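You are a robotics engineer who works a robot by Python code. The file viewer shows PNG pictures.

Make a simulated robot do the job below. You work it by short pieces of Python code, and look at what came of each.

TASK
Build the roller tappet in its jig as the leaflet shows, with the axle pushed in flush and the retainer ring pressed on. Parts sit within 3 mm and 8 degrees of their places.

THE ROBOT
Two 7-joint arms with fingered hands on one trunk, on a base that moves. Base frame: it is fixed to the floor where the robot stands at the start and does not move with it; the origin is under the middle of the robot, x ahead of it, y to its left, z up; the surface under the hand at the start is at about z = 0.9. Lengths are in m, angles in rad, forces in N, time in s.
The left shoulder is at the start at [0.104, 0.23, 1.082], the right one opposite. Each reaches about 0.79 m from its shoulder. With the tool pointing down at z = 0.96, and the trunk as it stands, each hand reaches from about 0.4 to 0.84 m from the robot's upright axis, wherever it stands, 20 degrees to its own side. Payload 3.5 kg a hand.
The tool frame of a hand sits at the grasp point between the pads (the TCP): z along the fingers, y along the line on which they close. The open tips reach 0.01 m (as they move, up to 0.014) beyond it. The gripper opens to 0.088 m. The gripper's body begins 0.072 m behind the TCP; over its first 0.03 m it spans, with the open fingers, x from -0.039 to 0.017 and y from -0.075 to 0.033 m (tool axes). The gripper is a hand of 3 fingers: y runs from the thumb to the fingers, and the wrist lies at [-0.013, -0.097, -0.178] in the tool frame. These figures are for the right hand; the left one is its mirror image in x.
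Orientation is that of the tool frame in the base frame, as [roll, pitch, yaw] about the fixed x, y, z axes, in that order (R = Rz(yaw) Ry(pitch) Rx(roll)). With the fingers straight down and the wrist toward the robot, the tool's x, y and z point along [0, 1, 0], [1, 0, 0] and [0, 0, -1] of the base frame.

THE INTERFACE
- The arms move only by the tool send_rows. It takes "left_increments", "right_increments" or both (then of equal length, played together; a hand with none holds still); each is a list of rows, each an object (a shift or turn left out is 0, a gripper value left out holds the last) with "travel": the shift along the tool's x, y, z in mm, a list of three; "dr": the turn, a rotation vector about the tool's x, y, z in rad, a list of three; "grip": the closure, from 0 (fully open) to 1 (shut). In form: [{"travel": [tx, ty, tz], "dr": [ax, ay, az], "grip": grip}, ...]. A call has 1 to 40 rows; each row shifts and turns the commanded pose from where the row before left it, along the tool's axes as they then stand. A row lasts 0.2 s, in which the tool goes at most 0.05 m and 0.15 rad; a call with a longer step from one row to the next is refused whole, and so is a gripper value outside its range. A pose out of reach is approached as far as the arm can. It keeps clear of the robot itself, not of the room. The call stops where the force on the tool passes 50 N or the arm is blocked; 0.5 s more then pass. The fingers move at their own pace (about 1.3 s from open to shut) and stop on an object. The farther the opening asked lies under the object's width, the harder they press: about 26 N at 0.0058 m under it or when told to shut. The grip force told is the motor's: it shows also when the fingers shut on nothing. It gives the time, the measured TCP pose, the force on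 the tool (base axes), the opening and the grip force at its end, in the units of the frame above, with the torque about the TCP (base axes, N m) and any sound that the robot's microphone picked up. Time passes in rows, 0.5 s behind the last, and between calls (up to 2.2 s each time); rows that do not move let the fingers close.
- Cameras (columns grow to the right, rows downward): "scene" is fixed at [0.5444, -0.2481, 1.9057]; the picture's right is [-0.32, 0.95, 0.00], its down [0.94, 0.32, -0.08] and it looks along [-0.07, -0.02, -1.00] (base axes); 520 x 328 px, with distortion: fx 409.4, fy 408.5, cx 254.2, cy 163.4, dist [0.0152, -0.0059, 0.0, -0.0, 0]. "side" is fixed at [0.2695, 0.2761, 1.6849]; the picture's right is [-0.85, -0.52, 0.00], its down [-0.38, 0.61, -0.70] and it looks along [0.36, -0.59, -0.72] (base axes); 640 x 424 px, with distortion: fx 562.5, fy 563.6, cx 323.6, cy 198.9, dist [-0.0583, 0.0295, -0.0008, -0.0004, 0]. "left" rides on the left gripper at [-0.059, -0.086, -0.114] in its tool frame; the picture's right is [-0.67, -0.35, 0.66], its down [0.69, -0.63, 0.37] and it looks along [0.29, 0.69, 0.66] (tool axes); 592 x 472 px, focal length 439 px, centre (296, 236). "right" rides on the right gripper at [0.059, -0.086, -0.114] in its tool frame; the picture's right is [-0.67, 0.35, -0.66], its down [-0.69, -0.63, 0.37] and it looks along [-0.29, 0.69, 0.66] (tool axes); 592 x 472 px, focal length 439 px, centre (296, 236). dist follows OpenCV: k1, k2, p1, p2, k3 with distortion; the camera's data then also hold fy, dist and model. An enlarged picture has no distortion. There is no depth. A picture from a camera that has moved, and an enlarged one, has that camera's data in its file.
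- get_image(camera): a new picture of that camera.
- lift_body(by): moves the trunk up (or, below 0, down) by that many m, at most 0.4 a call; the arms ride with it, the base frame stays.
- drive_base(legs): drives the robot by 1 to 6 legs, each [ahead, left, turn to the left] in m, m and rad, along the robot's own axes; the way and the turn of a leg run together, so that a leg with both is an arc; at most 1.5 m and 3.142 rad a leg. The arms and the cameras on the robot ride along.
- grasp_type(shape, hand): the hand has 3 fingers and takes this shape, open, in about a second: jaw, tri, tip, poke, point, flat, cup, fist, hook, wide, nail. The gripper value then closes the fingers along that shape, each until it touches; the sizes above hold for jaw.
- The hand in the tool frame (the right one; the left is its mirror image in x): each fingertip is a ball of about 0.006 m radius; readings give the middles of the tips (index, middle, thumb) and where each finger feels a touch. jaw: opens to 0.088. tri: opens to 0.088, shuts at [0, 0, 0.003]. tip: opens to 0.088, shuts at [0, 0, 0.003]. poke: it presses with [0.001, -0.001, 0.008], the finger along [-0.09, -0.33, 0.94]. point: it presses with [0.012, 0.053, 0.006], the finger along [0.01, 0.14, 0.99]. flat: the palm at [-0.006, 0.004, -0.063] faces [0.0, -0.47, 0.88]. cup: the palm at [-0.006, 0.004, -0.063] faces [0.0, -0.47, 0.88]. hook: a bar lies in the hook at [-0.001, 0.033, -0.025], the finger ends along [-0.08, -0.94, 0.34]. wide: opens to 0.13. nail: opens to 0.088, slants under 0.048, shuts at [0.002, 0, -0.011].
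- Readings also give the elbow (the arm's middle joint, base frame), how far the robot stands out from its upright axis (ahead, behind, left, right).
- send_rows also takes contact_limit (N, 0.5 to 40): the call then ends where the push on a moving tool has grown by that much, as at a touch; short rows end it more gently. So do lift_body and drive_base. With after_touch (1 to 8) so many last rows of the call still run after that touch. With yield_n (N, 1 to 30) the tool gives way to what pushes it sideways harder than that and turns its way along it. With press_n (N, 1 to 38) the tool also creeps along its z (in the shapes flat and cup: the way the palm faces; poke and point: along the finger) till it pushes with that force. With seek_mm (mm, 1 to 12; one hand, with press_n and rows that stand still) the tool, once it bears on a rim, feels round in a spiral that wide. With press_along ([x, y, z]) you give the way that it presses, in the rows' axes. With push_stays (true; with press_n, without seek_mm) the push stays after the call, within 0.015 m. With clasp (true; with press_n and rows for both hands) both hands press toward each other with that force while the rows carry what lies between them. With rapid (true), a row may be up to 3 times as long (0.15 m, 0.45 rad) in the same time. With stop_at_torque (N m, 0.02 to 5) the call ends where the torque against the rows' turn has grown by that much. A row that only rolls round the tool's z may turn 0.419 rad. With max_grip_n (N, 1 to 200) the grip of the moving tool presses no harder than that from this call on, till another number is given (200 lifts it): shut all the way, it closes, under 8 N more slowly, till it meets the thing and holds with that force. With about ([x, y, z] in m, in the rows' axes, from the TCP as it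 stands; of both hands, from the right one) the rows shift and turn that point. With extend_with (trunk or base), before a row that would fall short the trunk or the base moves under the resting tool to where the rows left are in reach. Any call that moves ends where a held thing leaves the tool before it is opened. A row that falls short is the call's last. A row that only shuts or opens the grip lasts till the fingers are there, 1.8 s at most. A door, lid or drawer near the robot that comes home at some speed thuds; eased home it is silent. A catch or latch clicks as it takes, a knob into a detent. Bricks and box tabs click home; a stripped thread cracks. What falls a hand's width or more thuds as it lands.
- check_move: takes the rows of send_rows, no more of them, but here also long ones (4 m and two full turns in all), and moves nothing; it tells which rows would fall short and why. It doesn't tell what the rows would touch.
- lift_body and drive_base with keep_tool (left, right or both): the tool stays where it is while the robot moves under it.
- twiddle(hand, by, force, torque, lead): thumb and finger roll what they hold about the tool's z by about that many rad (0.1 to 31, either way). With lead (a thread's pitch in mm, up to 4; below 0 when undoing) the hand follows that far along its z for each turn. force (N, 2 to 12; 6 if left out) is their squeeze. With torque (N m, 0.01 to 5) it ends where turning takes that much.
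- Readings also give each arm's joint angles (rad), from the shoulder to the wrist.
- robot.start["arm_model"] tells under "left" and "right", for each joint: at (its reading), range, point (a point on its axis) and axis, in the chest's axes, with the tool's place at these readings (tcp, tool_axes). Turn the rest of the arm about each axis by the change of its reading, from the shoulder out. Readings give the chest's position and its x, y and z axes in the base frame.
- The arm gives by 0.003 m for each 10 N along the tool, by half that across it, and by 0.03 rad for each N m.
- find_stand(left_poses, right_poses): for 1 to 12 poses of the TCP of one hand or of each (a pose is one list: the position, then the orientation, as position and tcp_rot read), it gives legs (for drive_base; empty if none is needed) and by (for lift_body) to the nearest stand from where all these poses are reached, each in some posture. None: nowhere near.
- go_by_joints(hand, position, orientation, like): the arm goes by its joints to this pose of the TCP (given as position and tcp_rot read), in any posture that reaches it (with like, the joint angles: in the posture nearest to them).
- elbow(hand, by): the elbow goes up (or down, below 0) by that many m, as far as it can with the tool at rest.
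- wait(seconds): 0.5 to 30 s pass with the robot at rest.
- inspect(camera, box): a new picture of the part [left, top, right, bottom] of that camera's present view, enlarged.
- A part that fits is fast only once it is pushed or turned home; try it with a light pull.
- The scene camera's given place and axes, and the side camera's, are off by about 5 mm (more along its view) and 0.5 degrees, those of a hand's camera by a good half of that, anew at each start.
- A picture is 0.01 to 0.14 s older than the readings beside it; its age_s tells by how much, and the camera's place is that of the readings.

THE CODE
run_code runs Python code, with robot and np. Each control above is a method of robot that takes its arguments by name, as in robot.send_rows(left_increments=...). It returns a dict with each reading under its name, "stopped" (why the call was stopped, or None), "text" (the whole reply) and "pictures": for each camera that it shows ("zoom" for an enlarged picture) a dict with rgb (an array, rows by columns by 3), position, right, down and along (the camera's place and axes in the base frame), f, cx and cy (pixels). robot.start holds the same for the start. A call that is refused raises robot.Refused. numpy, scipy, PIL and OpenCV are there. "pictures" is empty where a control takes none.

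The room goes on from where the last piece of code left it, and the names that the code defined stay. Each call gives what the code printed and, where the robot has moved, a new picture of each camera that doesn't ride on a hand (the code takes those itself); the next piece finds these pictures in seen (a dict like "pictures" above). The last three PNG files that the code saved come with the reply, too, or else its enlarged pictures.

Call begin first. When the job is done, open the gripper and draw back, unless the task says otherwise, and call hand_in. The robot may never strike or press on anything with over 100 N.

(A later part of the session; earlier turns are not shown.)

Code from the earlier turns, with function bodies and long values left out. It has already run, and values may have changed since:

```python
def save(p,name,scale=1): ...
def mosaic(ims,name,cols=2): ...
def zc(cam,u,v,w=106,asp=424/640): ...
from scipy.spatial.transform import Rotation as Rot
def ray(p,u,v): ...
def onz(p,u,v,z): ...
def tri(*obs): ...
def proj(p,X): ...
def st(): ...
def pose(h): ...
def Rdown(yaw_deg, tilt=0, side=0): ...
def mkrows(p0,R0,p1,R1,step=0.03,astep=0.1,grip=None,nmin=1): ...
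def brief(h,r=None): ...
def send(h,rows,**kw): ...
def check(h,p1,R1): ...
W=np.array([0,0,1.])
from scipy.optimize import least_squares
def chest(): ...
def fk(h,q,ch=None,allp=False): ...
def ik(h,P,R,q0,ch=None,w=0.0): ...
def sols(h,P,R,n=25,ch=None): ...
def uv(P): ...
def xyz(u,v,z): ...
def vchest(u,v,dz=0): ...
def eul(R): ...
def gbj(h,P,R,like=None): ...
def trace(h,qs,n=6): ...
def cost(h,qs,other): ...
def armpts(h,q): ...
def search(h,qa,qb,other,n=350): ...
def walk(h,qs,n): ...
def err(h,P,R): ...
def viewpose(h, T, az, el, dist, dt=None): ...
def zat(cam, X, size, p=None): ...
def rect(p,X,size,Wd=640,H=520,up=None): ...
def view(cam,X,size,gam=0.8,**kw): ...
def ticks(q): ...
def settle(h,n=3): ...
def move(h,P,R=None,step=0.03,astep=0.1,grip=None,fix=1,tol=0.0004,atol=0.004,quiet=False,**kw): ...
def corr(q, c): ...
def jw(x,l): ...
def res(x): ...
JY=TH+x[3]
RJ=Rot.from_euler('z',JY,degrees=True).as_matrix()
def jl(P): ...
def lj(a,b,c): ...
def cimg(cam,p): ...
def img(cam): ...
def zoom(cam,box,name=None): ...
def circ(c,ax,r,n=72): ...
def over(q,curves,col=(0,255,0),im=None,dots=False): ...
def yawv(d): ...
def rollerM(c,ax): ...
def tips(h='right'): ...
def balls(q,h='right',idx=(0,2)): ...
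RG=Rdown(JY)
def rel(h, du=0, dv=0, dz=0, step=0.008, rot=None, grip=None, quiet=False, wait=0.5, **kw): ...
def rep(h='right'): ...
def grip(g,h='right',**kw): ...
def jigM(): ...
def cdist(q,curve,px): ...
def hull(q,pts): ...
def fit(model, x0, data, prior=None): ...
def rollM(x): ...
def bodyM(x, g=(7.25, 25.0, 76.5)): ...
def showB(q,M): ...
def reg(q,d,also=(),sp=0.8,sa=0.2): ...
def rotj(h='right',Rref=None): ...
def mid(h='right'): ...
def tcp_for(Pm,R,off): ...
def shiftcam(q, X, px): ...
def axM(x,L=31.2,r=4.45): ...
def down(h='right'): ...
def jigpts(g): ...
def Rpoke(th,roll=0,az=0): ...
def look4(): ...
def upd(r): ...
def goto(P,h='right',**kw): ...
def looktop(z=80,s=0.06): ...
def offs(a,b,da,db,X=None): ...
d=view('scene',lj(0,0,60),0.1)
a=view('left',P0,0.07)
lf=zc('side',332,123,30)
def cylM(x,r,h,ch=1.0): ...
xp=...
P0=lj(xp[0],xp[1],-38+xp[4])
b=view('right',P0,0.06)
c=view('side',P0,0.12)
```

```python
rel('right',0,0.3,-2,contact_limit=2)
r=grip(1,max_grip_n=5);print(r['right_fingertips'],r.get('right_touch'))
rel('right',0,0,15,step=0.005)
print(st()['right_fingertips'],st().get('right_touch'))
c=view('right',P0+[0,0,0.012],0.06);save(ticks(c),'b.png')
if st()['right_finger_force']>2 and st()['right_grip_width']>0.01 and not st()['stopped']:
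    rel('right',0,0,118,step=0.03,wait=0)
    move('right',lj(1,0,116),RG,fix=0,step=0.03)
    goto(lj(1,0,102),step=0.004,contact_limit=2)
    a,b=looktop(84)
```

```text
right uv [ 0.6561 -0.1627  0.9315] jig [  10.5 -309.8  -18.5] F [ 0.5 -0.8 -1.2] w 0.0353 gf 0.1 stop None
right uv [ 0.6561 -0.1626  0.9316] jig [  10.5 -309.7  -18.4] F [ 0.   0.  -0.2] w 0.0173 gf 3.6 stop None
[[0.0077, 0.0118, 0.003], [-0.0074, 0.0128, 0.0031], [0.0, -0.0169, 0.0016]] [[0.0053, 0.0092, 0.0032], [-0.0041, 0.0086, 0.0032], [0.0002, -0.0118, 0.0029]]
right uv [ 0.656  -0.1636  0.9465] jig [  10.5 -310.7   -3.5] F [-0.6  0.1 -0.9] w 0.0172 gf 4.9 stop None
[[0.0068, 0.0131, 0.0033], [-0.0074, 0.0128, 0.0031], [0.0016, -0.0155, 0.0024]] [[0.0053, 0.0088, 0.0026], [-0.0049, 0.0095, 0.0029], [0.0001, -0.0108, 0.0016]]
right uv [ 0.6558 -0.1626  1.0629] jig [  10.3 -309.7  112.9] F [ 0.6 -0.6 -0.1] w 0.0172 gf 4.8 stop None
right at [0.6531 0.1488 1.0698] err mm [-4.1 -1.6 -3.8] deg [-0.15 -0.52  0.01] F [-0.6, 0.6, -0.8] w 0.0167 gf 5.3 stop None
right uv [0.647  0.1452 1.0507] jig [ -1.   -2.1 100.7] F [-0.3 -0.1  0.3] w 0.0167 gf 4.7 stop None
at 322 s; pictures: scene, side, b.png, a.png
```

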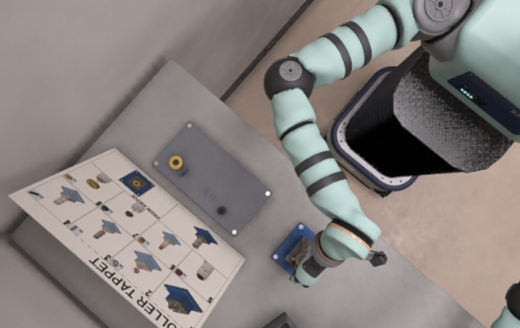

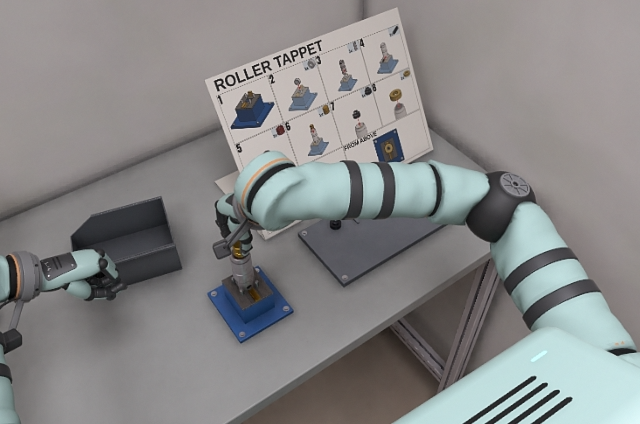

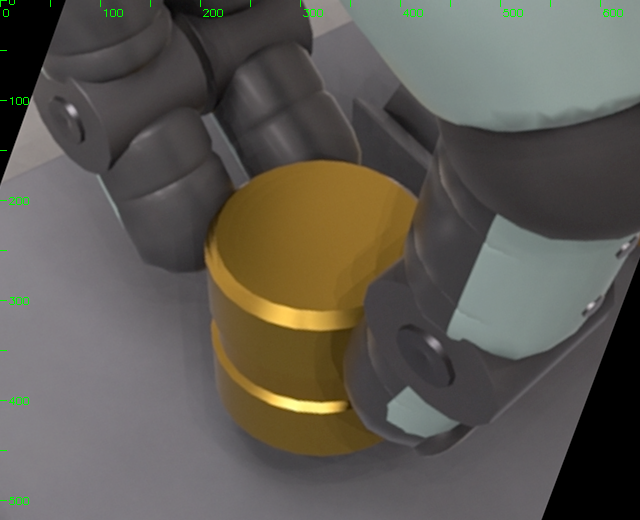

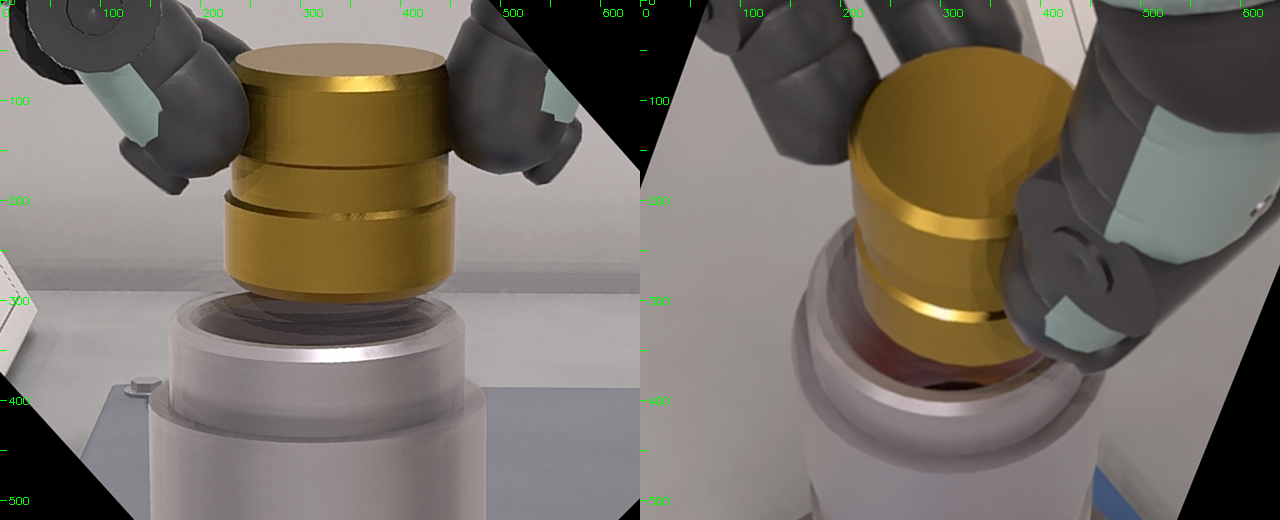

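```python
s=offs(a,b,21.5,21)
rel('right',-s[0],-s[1],-2,step=0.002,contact_limit=1.5)
a,b=looktop(84)
```

```text
offset u,v [-1.97 -1.08]
right uv [0.6485 0.1461 1.05  ] jig [  0.5  -1.2 100. ] F [-0.9  0.1 -1. ] w 0.0167 gf 4.9 stop None
at 323 s; pictures: scene, side, a.png
```

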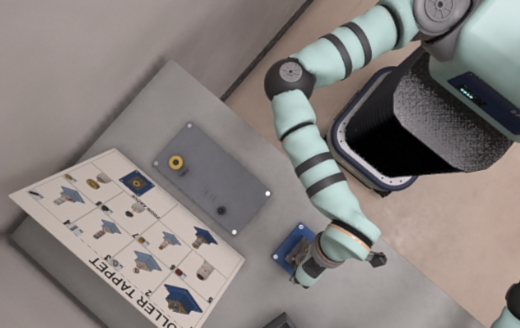

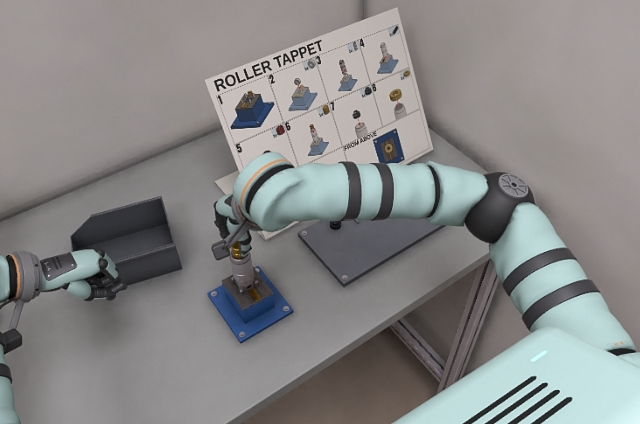

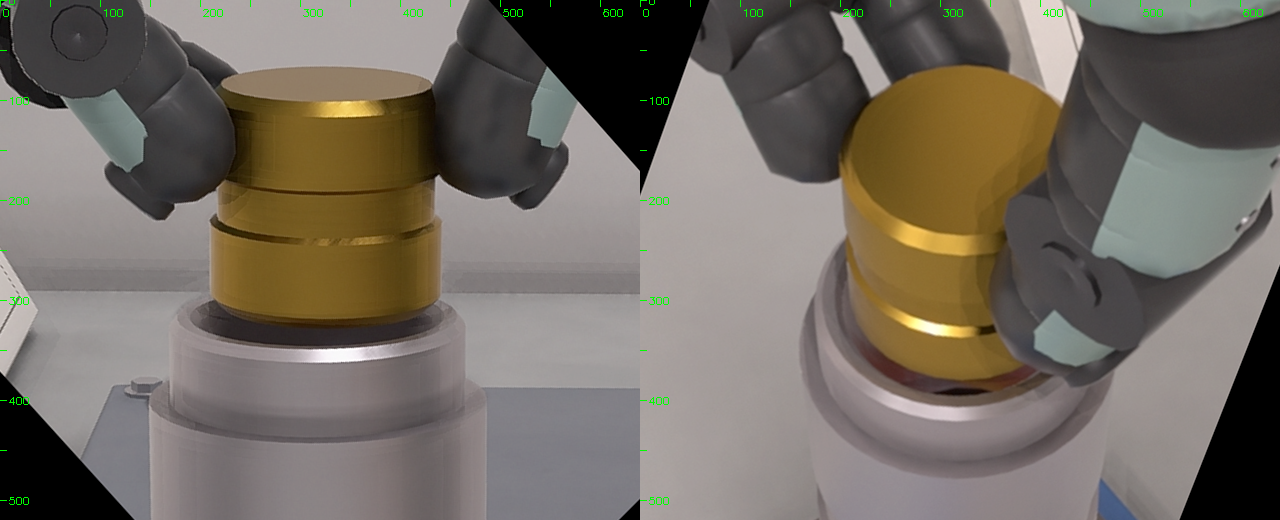

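```python
s=offs(a,b,7.5,5)
rel('right',-s[0],-s[1],0)
rel('right',0,0,-13,step=0.001,contact_limit=1.8)
a,b=looktop(84)
```

```text
offset u,v [-0.7  -0.09]
right uv [0.6494 0.1464 1.0495] jig [ 1.4 -0.8 99.5] F [-0.  -0.8 -0.8] w 0.0167 gf 5.7 stop None
right uv [0.6505 0.1463 1.0367] jig [ 2.4 -0.9 86.7] F [-0.2  0.8 -0.6] w 0.017 gf 4.6 stop stopped in row 13 (right hand): the force on the tool changed by as much as was asked; the commanded pose now lies on the row's line, as far along as the tool got
at 328 s; pictures: scene, side, a.png
```

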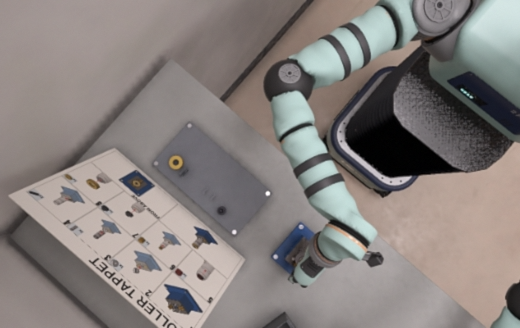

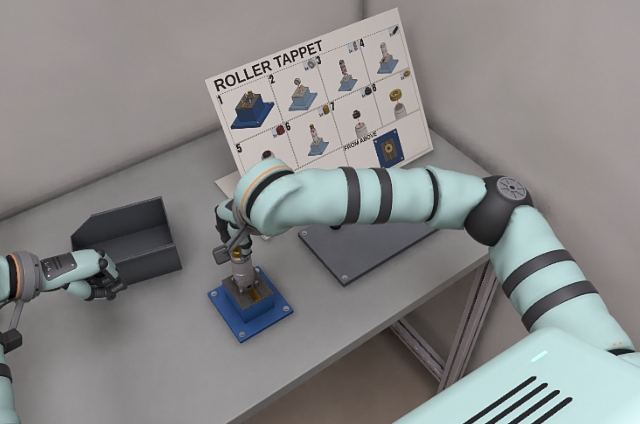

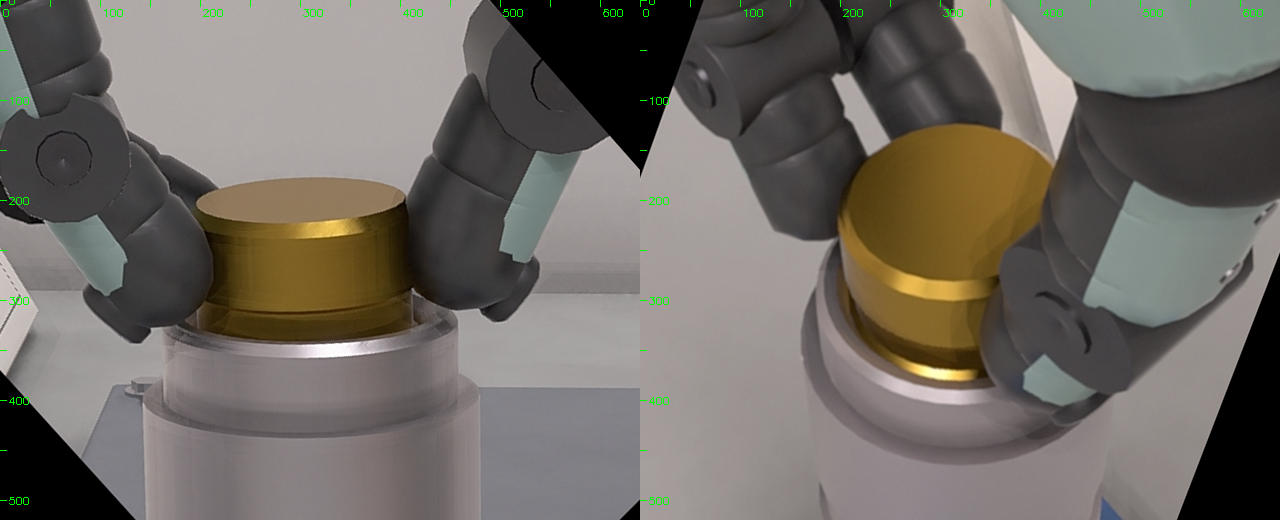

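```python
rel('right',-1.2,0,0.2)
a0=view('left',lj(0,0,84),0.06)
grip(0.61)
rel('right',0,0,25,step=0.008)
a=view('left',lj(0,0,70),0.07);b=view('right',lj(0,0,72),0.06)
mosaic([ticks(i) for i in(a0,a,b)],'a.png')
```

```text
right uv [0.6489 0.1477 1.0376] jig [ 0.9  0.5 87.6] F [-0.4 -0.1 -0.2] w 0.0165 gf 3.2 stop None
right uv [0.6489 0.1478 1.0377] jig [ 0.8  0.6 87.7] F [-0.  -0.2 -0.4] w 0.0342 gf 0.1 stop None
right uv [0.6483 0.1479 1.0615] jig [  0.2   0.7 111.5] F [0.9 0.5 0.7] w 0.0345 gf 0.3 stop None
at 332 s; pictures: scene, side, a.png
```

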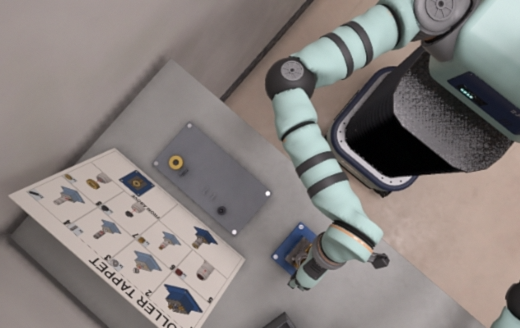

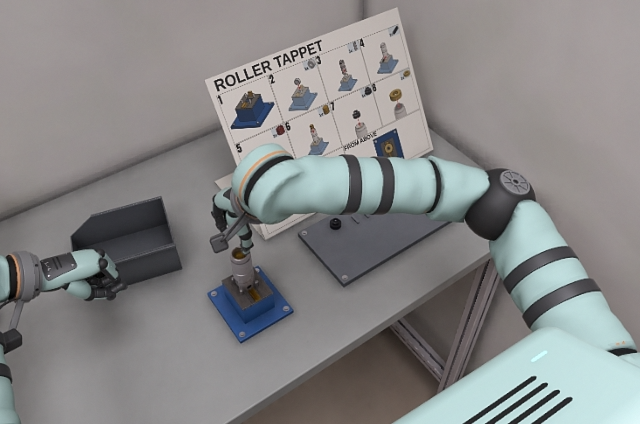

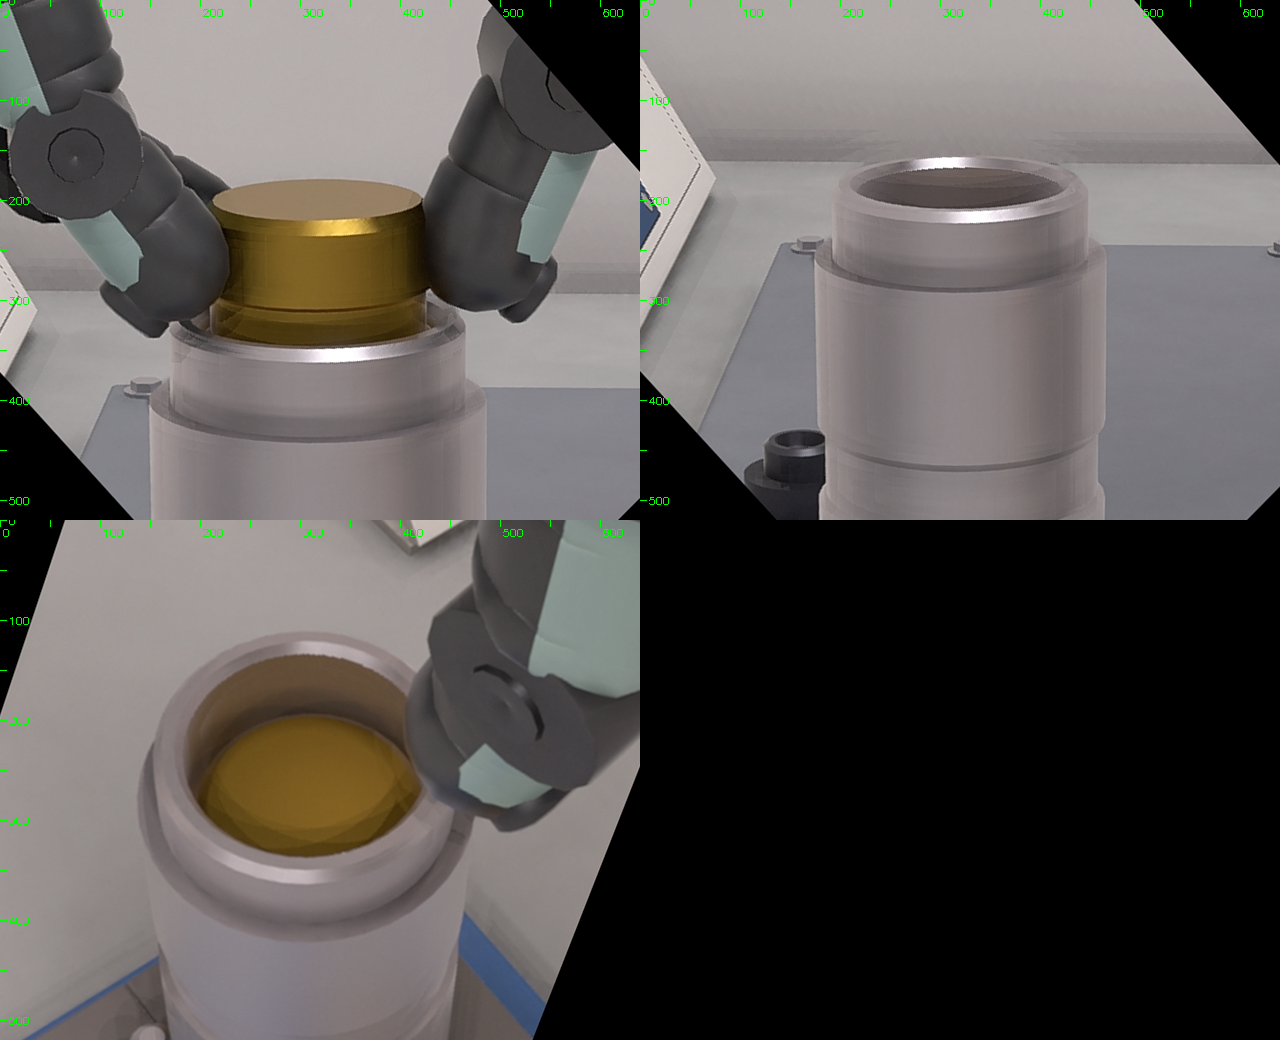

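```python
rel('right',0,0,15,step=0.01,wait=0)
T0=xyz(0.688,-0.0635,0.92)
RS=Rdown(JY,-1.5)
move('right',T0+[0,0,0.15],RS,fix=0,step=0.03,grip=0.6)
move('right',T0+[0,0,0.03],RS,fix=0,step=0.02)
a=view('left',T0,0.06);b=view('right',T0,0.05)
mosaic([ticks(i) for i in(a,b)],'a.png')
```

```text
right uv [0.65   0.1475 1.0775] jig [  1.9   0.3 127.5] F [ 0.1 -0.1  0.4] w 0.0345 gf 0.0 stop None
right at [ 0.6857 -0.0628  1.0709] err mm [ 2.3 -0.7 -0.9] deg [-0.21  0.29 -0.16] F [0.4, -0.2, 0.3] w 0.0357 gf 0.2 stop None
right at [ 0.6892 -0.0622  0.951 ] err mm [-1.2 -1.3 -1. ] deg [ 0.08  0.06 -0.22] F [0.6, 0.2, 0.3] w 0.0357 gf 0.2 stop None
at 339 s; pictures: scene, side, a.png
```

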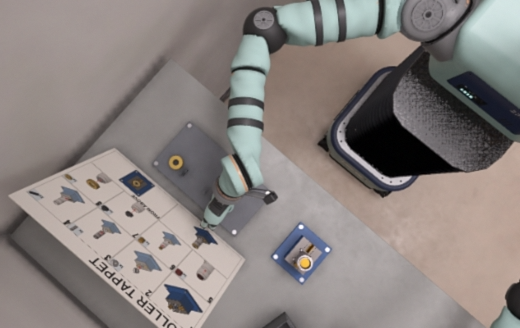

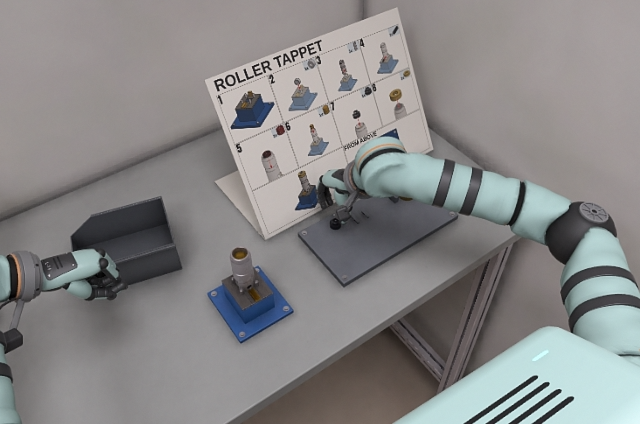

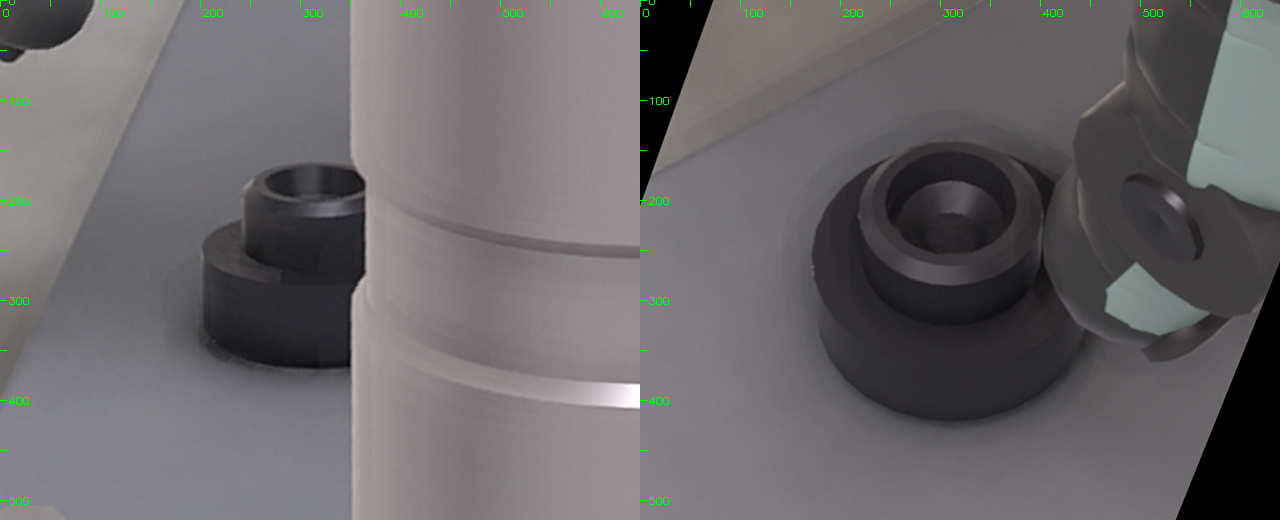

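```python
X,e=tri((a,317,183),(b,311,203));print(uv(X),e)
T0=np.r_[X[:2],0.92]
goto(T0+RJ@np.array([0.0,-0.001,0.014]),step=0.005,grip=0.64,contact_limit=2)
goto(T0+RJ@np.array([0.0,-0.001,0.006]),step=0.003,contact_limit=2)
rel('right',0,0,-6,step=0.0007,contact_limit=1.5)
print(st()['right_fingertips'],st().get('right_touch'))
a=view('left',T0,0.06);b=view('right',T0,0.06)
mosaic([ticks(i) for i in(a,b)],'a.png')
```

```text
[ 0.6881 -0.0627  0.9278] [0.0001 0.0001]
right uv [ 0.6874 -0.0663  0.9323] jig [  41.1 -213.2  -17.7] F [ 0.2 -0.6  0.4] w 0.033 gf 0.1 stop None
right uv [ 0.6888 -0.0628  0.9263] jig [  42.4 -209.7  -23.7] F [-0.  -0.2 -0.7] w 0.033 gf 0.1 stop None
right uv [ 0.6878 -0.0636  0.9222] jig [  41.4 -210.5  -27.8] F [ 0.4 -0.5  1. ] w 0.033 gf 0.0 stop stopped in row 7 (right hand): the force on the tool changed by as much as was asked; the commanded pose now lies on the row's line, as far along as the tool got
[[0.0071, 0.0211, 0.0031], [-0.0085, 0.022, 0.0029], [0.0, -0.0235, 0.0024]] [None, None, [0.0029, -0.0253, 0.01]]
at 344 s; pictures: scene, side, a.png
```

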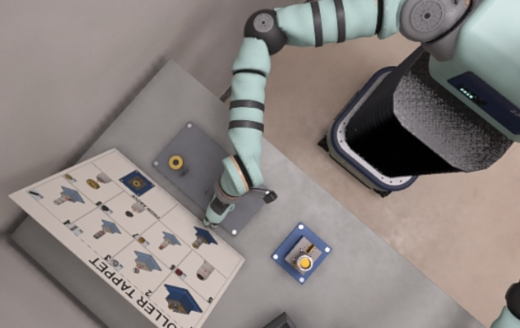

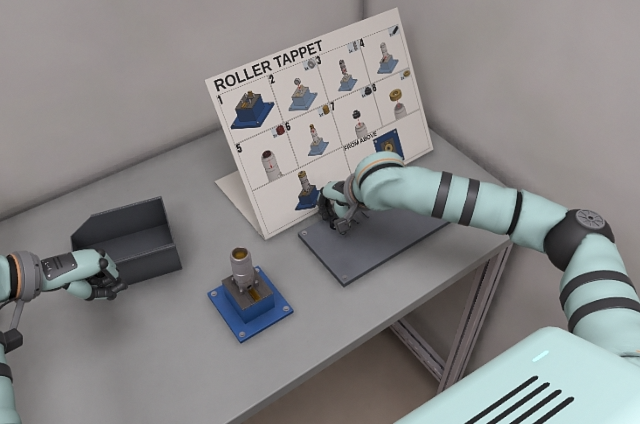

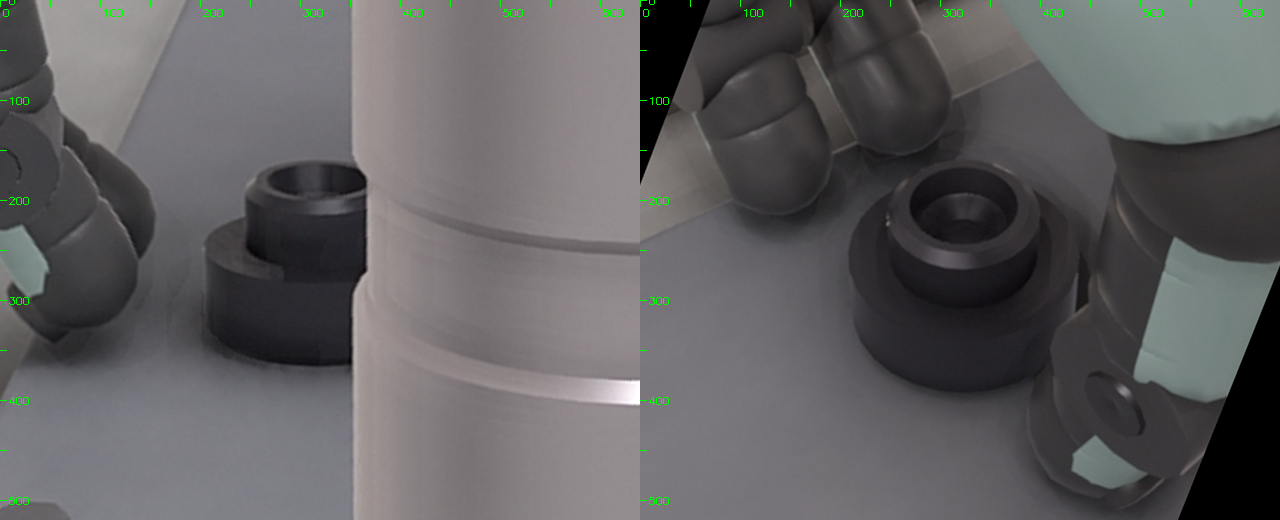

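```python
rel('right',-0.5,-0.5,-0.6,rot=[0,1.8,0],step=0.0005)
r=send('right',[{'travel':[0,0,0]}]*3,press_n=2);rep();print(r['right_fingertips'],r.get('right_touch'))
r=send('right',[{'grip':1}],press_n=2,max_grip_n=4);rep();print(r['right_fingertips'],r.get('right_touch'))
a=view('left',T0,0.06);b=view('right',T0,0.06)
rel('right',0,0,8,step=0.003)
print(st()['right_fingertips'],st().get('right_touch'))
c=view('left',T0+[0,0,0.005],0.06);d=view('right',T0+[0,0,0.008],0.06)
mosaic([ticks(i) for i in(a,b,c,d)],'a.png')
```

```text
right uv [ 0.6884 -0.0634  0.9216] jig [  42.  -210.3  -28.4] F [ 0.4 -0.4  1.2] w 0.0329 gf 0.0 stop None
right uv [ 0.6887 -0.0642  0.9222] jig [  42.3 -211.1  -27.8] F [0.2 1.4 1.8] w 0.0299 gf 0.0 stop None
[[0.0071, 0.0211, 0.0031], [-0.0085, 0.022, 0.0029], [0.0001, -0.0227, 0.0029]] [None, None, [0.004, -0.0244, 0.0105]]
right uv [ 0.6889 -0.0642  0.9219] jig [  42.6 -211.1  -28.1] F [-0.4 -0.7  2.1] w 0.0173 gf 3.3 stop None
[[0.0066, 0.013, 0.0025], [-0.008, 0.0142, 0.0029], [0.0, -0.0177, 0.0023]] [[0.0048, 0.0114, 0.0061], [-0.0051, 0.0097, 0.003], [0.0013, -0.016, 0.0061]]
right uv [ 0.689  -0.063   0.9279] jig [  42.6 -209.9  -22.1] F [ 0.6 -1.1 -1. ] w 0.0149 gf 3.9 stop None
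[[0.0085, 0.0132, 0.0046], [-0.0071, 0.0133, 0.0038], [0.0002, -0.016, 0.0037]] [[0.0049, 0.0099, 0.0037], [-0.0053, 0.0086, 0.0036], [-0.0001, -0.0112, 0.003]]
at 349 s; pictures: scene, side, a.png
```

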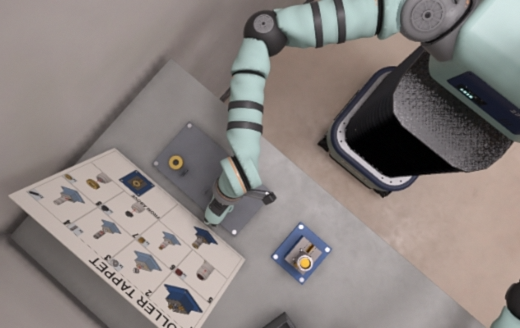

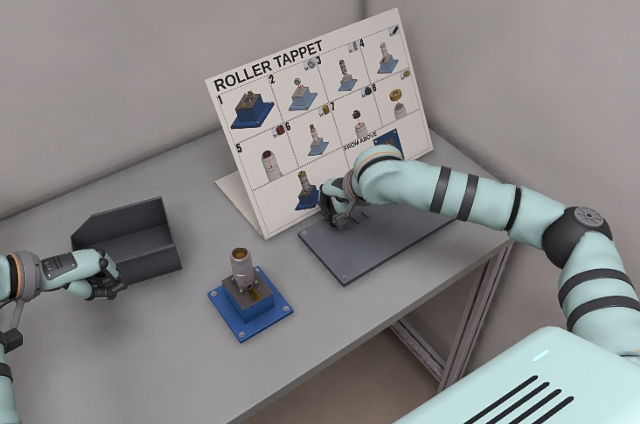

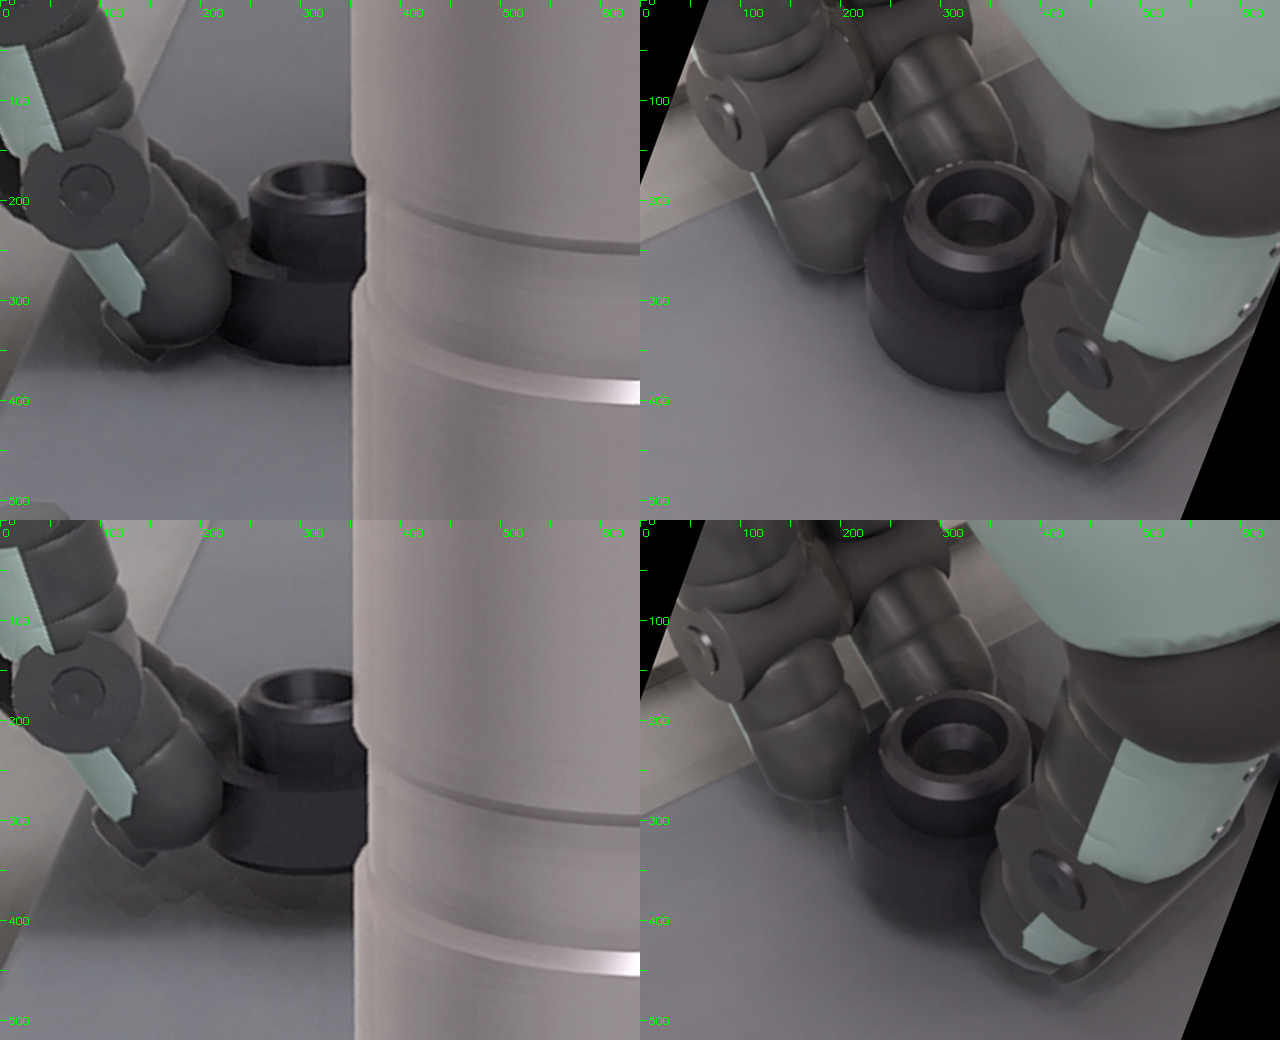

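```python
rel('right',-10,0,125,step=0.02,wait=0)
if not st()['stopped']:
    move('right',lj(1,0,106),RG,fix=0,step=0.02)
    goto(lj(1,0,92),step=0.004,contact_limit=2)
print(st()['right_fingertips'],st().get('right_touch'))
a,b=looktop(82)
```

```text
right uv [ 0.6789 -0.0631  1.0555] jig [  32.5 -210.1  105.5] F [ 0.6 -0.7 -1. ] w 0.0146 gf 3.6 stop None
right at [0.6493 0.1466 1.0539] err mm [-0.2  0.6  2.1] deg [-0.03  0.    0.12] F [0.0, 0.3, -0.9] w 0.015 gf 4.1 stop None
right uv [0.6473 0.1473 1.0417] jig [-0.8  0.1 91.7] F [-0.6  0.4  0.9] w 0.015 gf 3.4 stop None
[[0.007, 0.0131, 0.0023], [-0.0082, 0.0129, 0.0043], [0.001, -0.016, 0.0032]] [[0.0048, 0.0095, 0.0033], [-0.0042, 0.0079, 0.004], [-0.0002, -0.0108, 0.0026]]
at 356 s; pictures: scene, side, a.png
```

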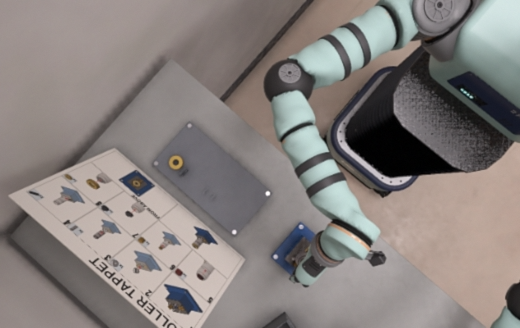

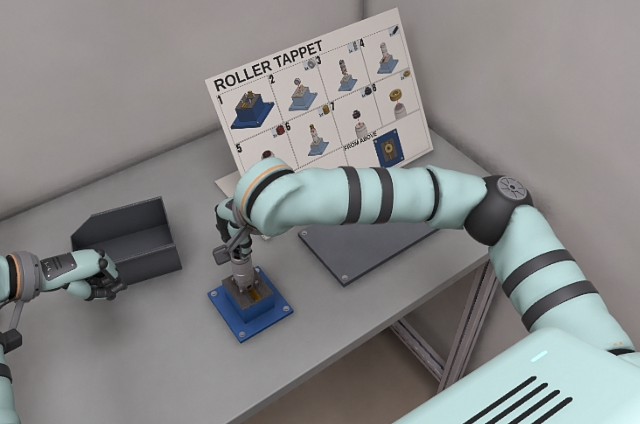

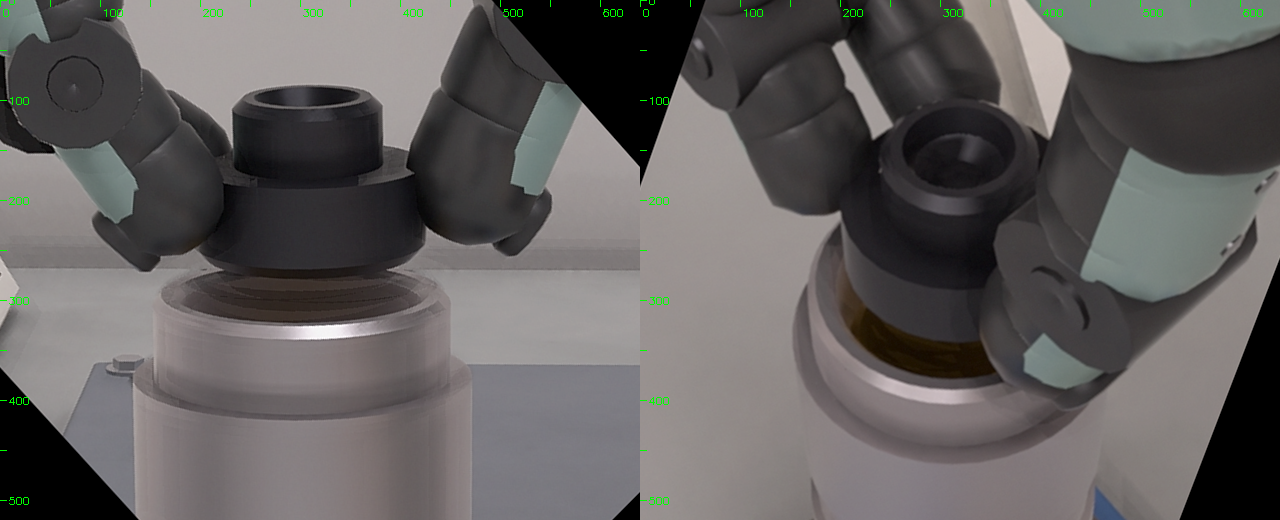

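```python
s=offs(a,b,7,3)
rel('right',-s[0]*0.8,-s[1],-3,step=0.001,contact_limit=1.5)
a,b=looktop(82)
```

```text
offset u,v [-0.66  0.12]
right uv [0.6477 0.1464 1.0401] jig [-0.3 -0.8 90.1] F [ 0.1 -0.6 -0.7] w 0.0153 gf 4.2 stop None
at 358 s; pictures: scene, side, a.png
```

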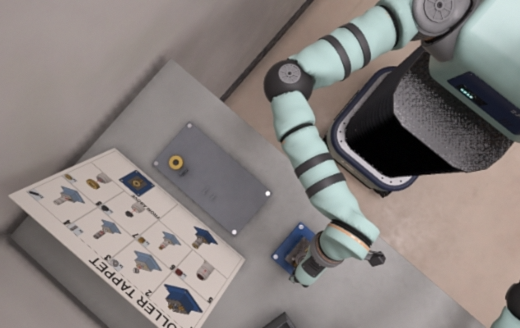

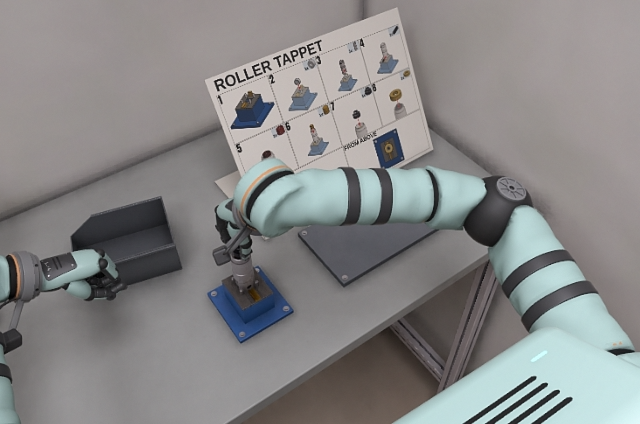

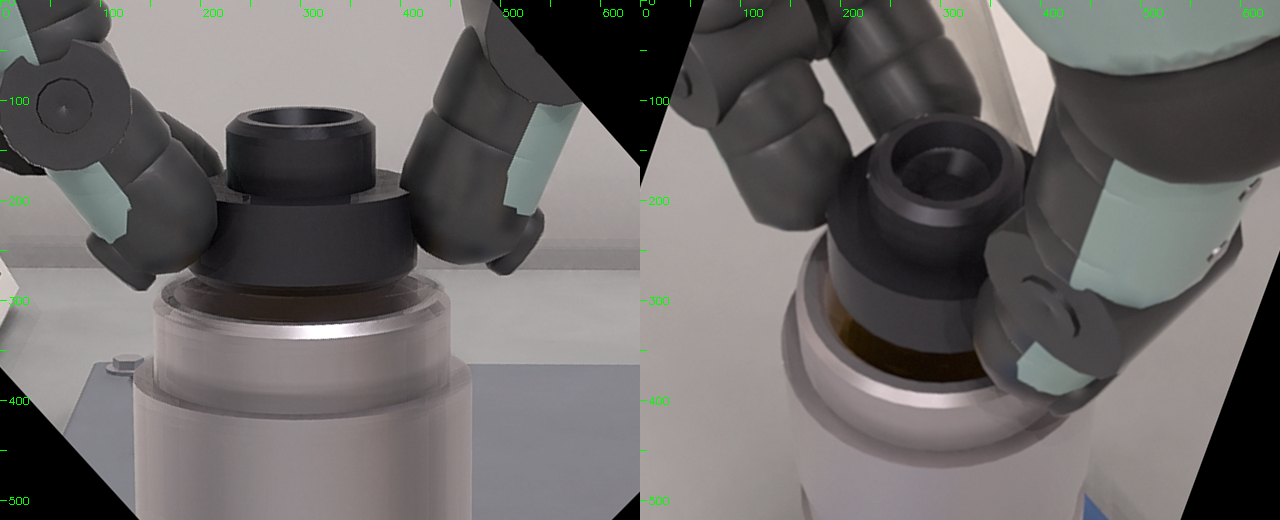

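```python
rel('right',-0.2,0,-6,step=0.0007,contact_limit=1.8)
print(st()['right_fingertips'],st().get('right_touch'))
a,b=looktop(82)
```

```text
right uv [0.6487 0.1483 1.0383] jig [ 0.6  1.1 88.3] F [-0.1  0.4  0.8] w 0.0154 gf 3.7 stop stopped in row 5 (right hand): the force on the tool changed by as much as was asked; the commanded pose now lies on the row's line, as far along as the tool got
[[0.007, 0.0131, 0.0023], [-0.0077, 0.0132, 0.0025], [0.0004, -0.0164, 0.0027]] [[0.0048, 0.009, 0.003], [-0.0062, 0.0097, 0.0067], [0.0004, -0.0113, 0.0034]]
at 360 s; pictures: scene, side, a.png
```

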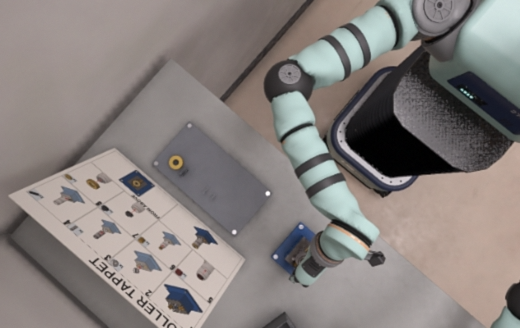

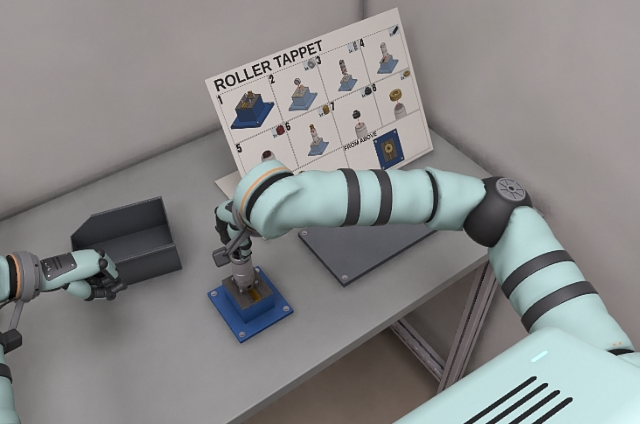

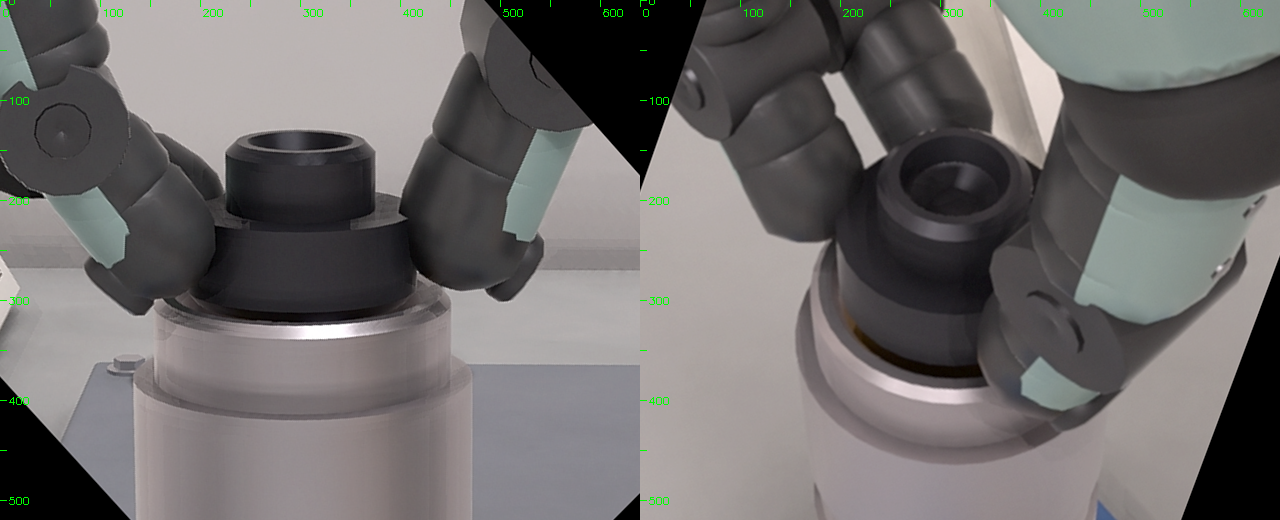

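```python
rel('right',-0.1,0,-1.0,step=0.0005,contact_limit=3.5)
a0=view('left',lj(0,0,82),0.06)
grip(0.6)
rel('right',0,0,25,step=0.008)
a=view('left',lj(0,0,76),0.06);b=view('right',lj(0,0,76),0.06)
mosaic([ticks(i) for i in(a0,a,b)],'a.png')
```

```text
right uv [0.6479 0.1481 1.0381] jig [-0.2  0.9 88.1] F [0.6 0.5 2.8] w 0.0156 gf 3.8 stop None
right uv [0.6473 0.1471 1.0367] jig [-0.7 -0.1 86.7] F [ 0.1 -1.6  0.1] w 0.0346 gf 0.0 stop None
right uv [0.6488 0.1461 1.0621] jig [  0.8  -1.1 112.1] F [ 0.5  0.2 -0.1] w 0.0348 gf 0.1 stop None
at 364 s; pictures: scene, side, a.png
```

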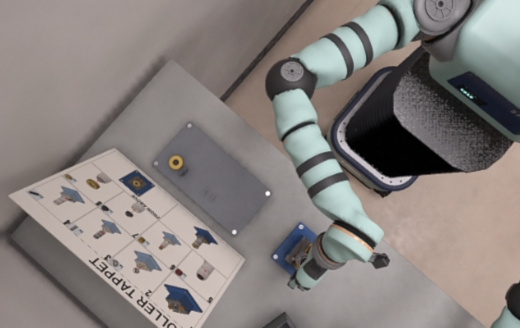

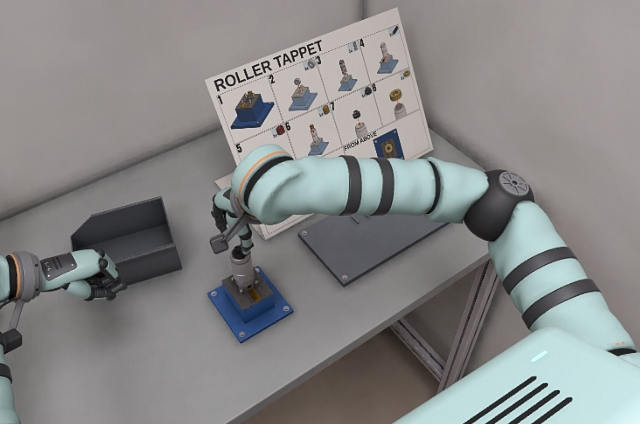

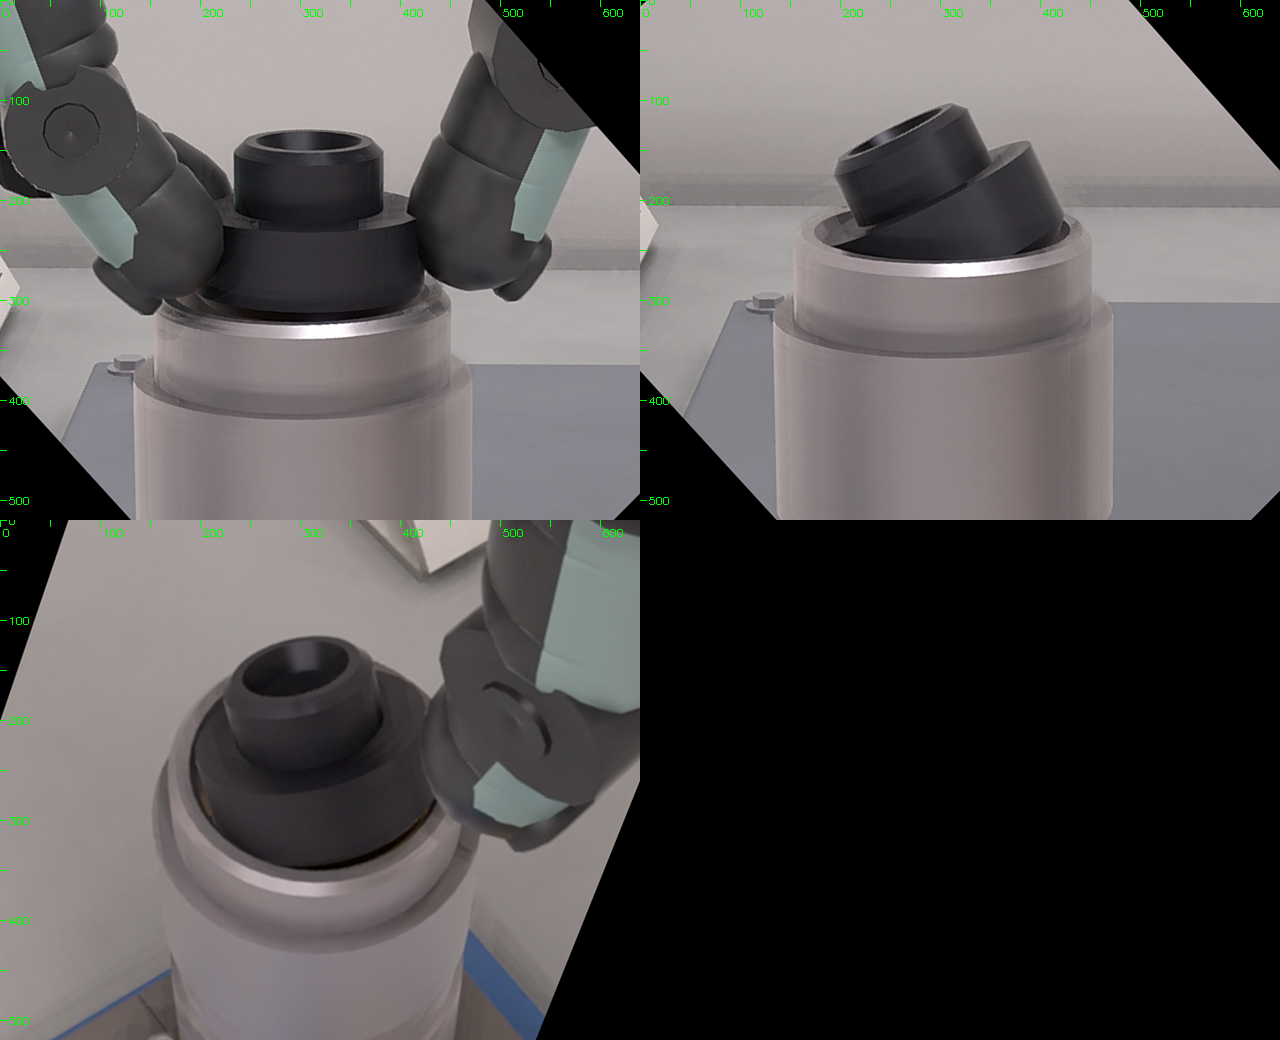

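```python
def seatM(x):
    Rb=Rot.from_euler('xy',x[3:5],degrees=True).as_matrix()
    T=lambda P:np.array([lj(*(np.array(x[:3])+Rb@p)) for p in np.atleast_2d(P)])
    cz=lambda r,z:circ([0,0,z],[0,0,1],r,48)
    return {'boss*':T(np.vstack([cz(7.05,8.4),cz(7.05,13.9),cz(5.8,15.1)])),'base*':T(np.vstack([cz(10.8,0.8),cz(10.8,8.4)])),'sock':T(cz(5.0,15.1)),'tc':T([0,0,15.1]),'grip':T([0,0,13.2])}
def neckM(x):
    c=lj(*x[:3]);cz=lambda r,z:circ(c+[0,0,z/1000],W,r/1000,48)
    return {'neck*':np.vstack([cz(14,-1.1),cz(14,-8)]),'rim':cz(12.9,0),'sh':cz(16,-8)}
# register both views on the body's neck
def regneck(q,data,c=(0.3,0,76.3)):
    M=neckM(c)
    def mk(x):
        n=dict(q);n['position']=q['position']+(x[0]*q['right']+x[1]*q['down'])/1000;return n
    def f(x):
        n=mk(x);return np.array([cdist(n,hull(n,M[k]) if k.endswith('*') else M[k],np.array(px,float)) for k,pxs in data for px in pxs])
    s=least_squares(f,[0.,0.],diff_step=None,jac=lambda x:np.stack([(f(x+0.02*e)-f(x-0.02*e))/0.04 for e in np.eye(2)],1));print('reg',s.x,s.fun.round(1));return mk(s.x)
a2=regneck(a,[('neck*',[(154,290),(452,290)]),('rim',[(303,263)]),('sh',[(303,358)])])
b2=regneck(b,[('neck*',[(167,255)]),('rim',[(315,361),(230,328)]),('sh',[(315,433),(153,290)])])
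xs=fit(seatM,[-1.8,0,71,0,27],[(a2,'tc',[(259,133)]),(a2,'boss*',[(203,200),(338,135),(310,104),(195,173)]),(a2,'base*',[(390,143),(415,195)]),(b2,'tc',[(296,150)]),(b2,'boss*',[(224,185),(379,170),(300,117)]),(b2,'base*',[(194,240),(320,346)])],prior=[5,5,5,10,10])
M=seatM(xs);print(jl(M['grip'][0]))
mosaic([over(i,[hull(i,M['boss*']),hull(i,M['base*']),M['sock'],neckM((0.3,0,76.3))['rim']]) for i in(a2,b2)],'a.png')
```

```text
reg [1.2972 2.5445] [-0.2 -0.2 -0.   0. ]
reg [0.0512 1.4305] [-1.9  2.4 -3.9  1.   0.3]
fit [-1.97  0.48 71.9   3.67 26.15] res [-2.7 -0.2 -2.   3.1 -1.1 -0.6 -2.3  0.2 -1.9 -1.3  0.5 -0.9 -1.1 -2.1 -1.9 -0.   0.1  0.2  0.4 -0.1]
[ 3.8375 -0.361  83.726 ]
at 364 s; pictures: a.png
```

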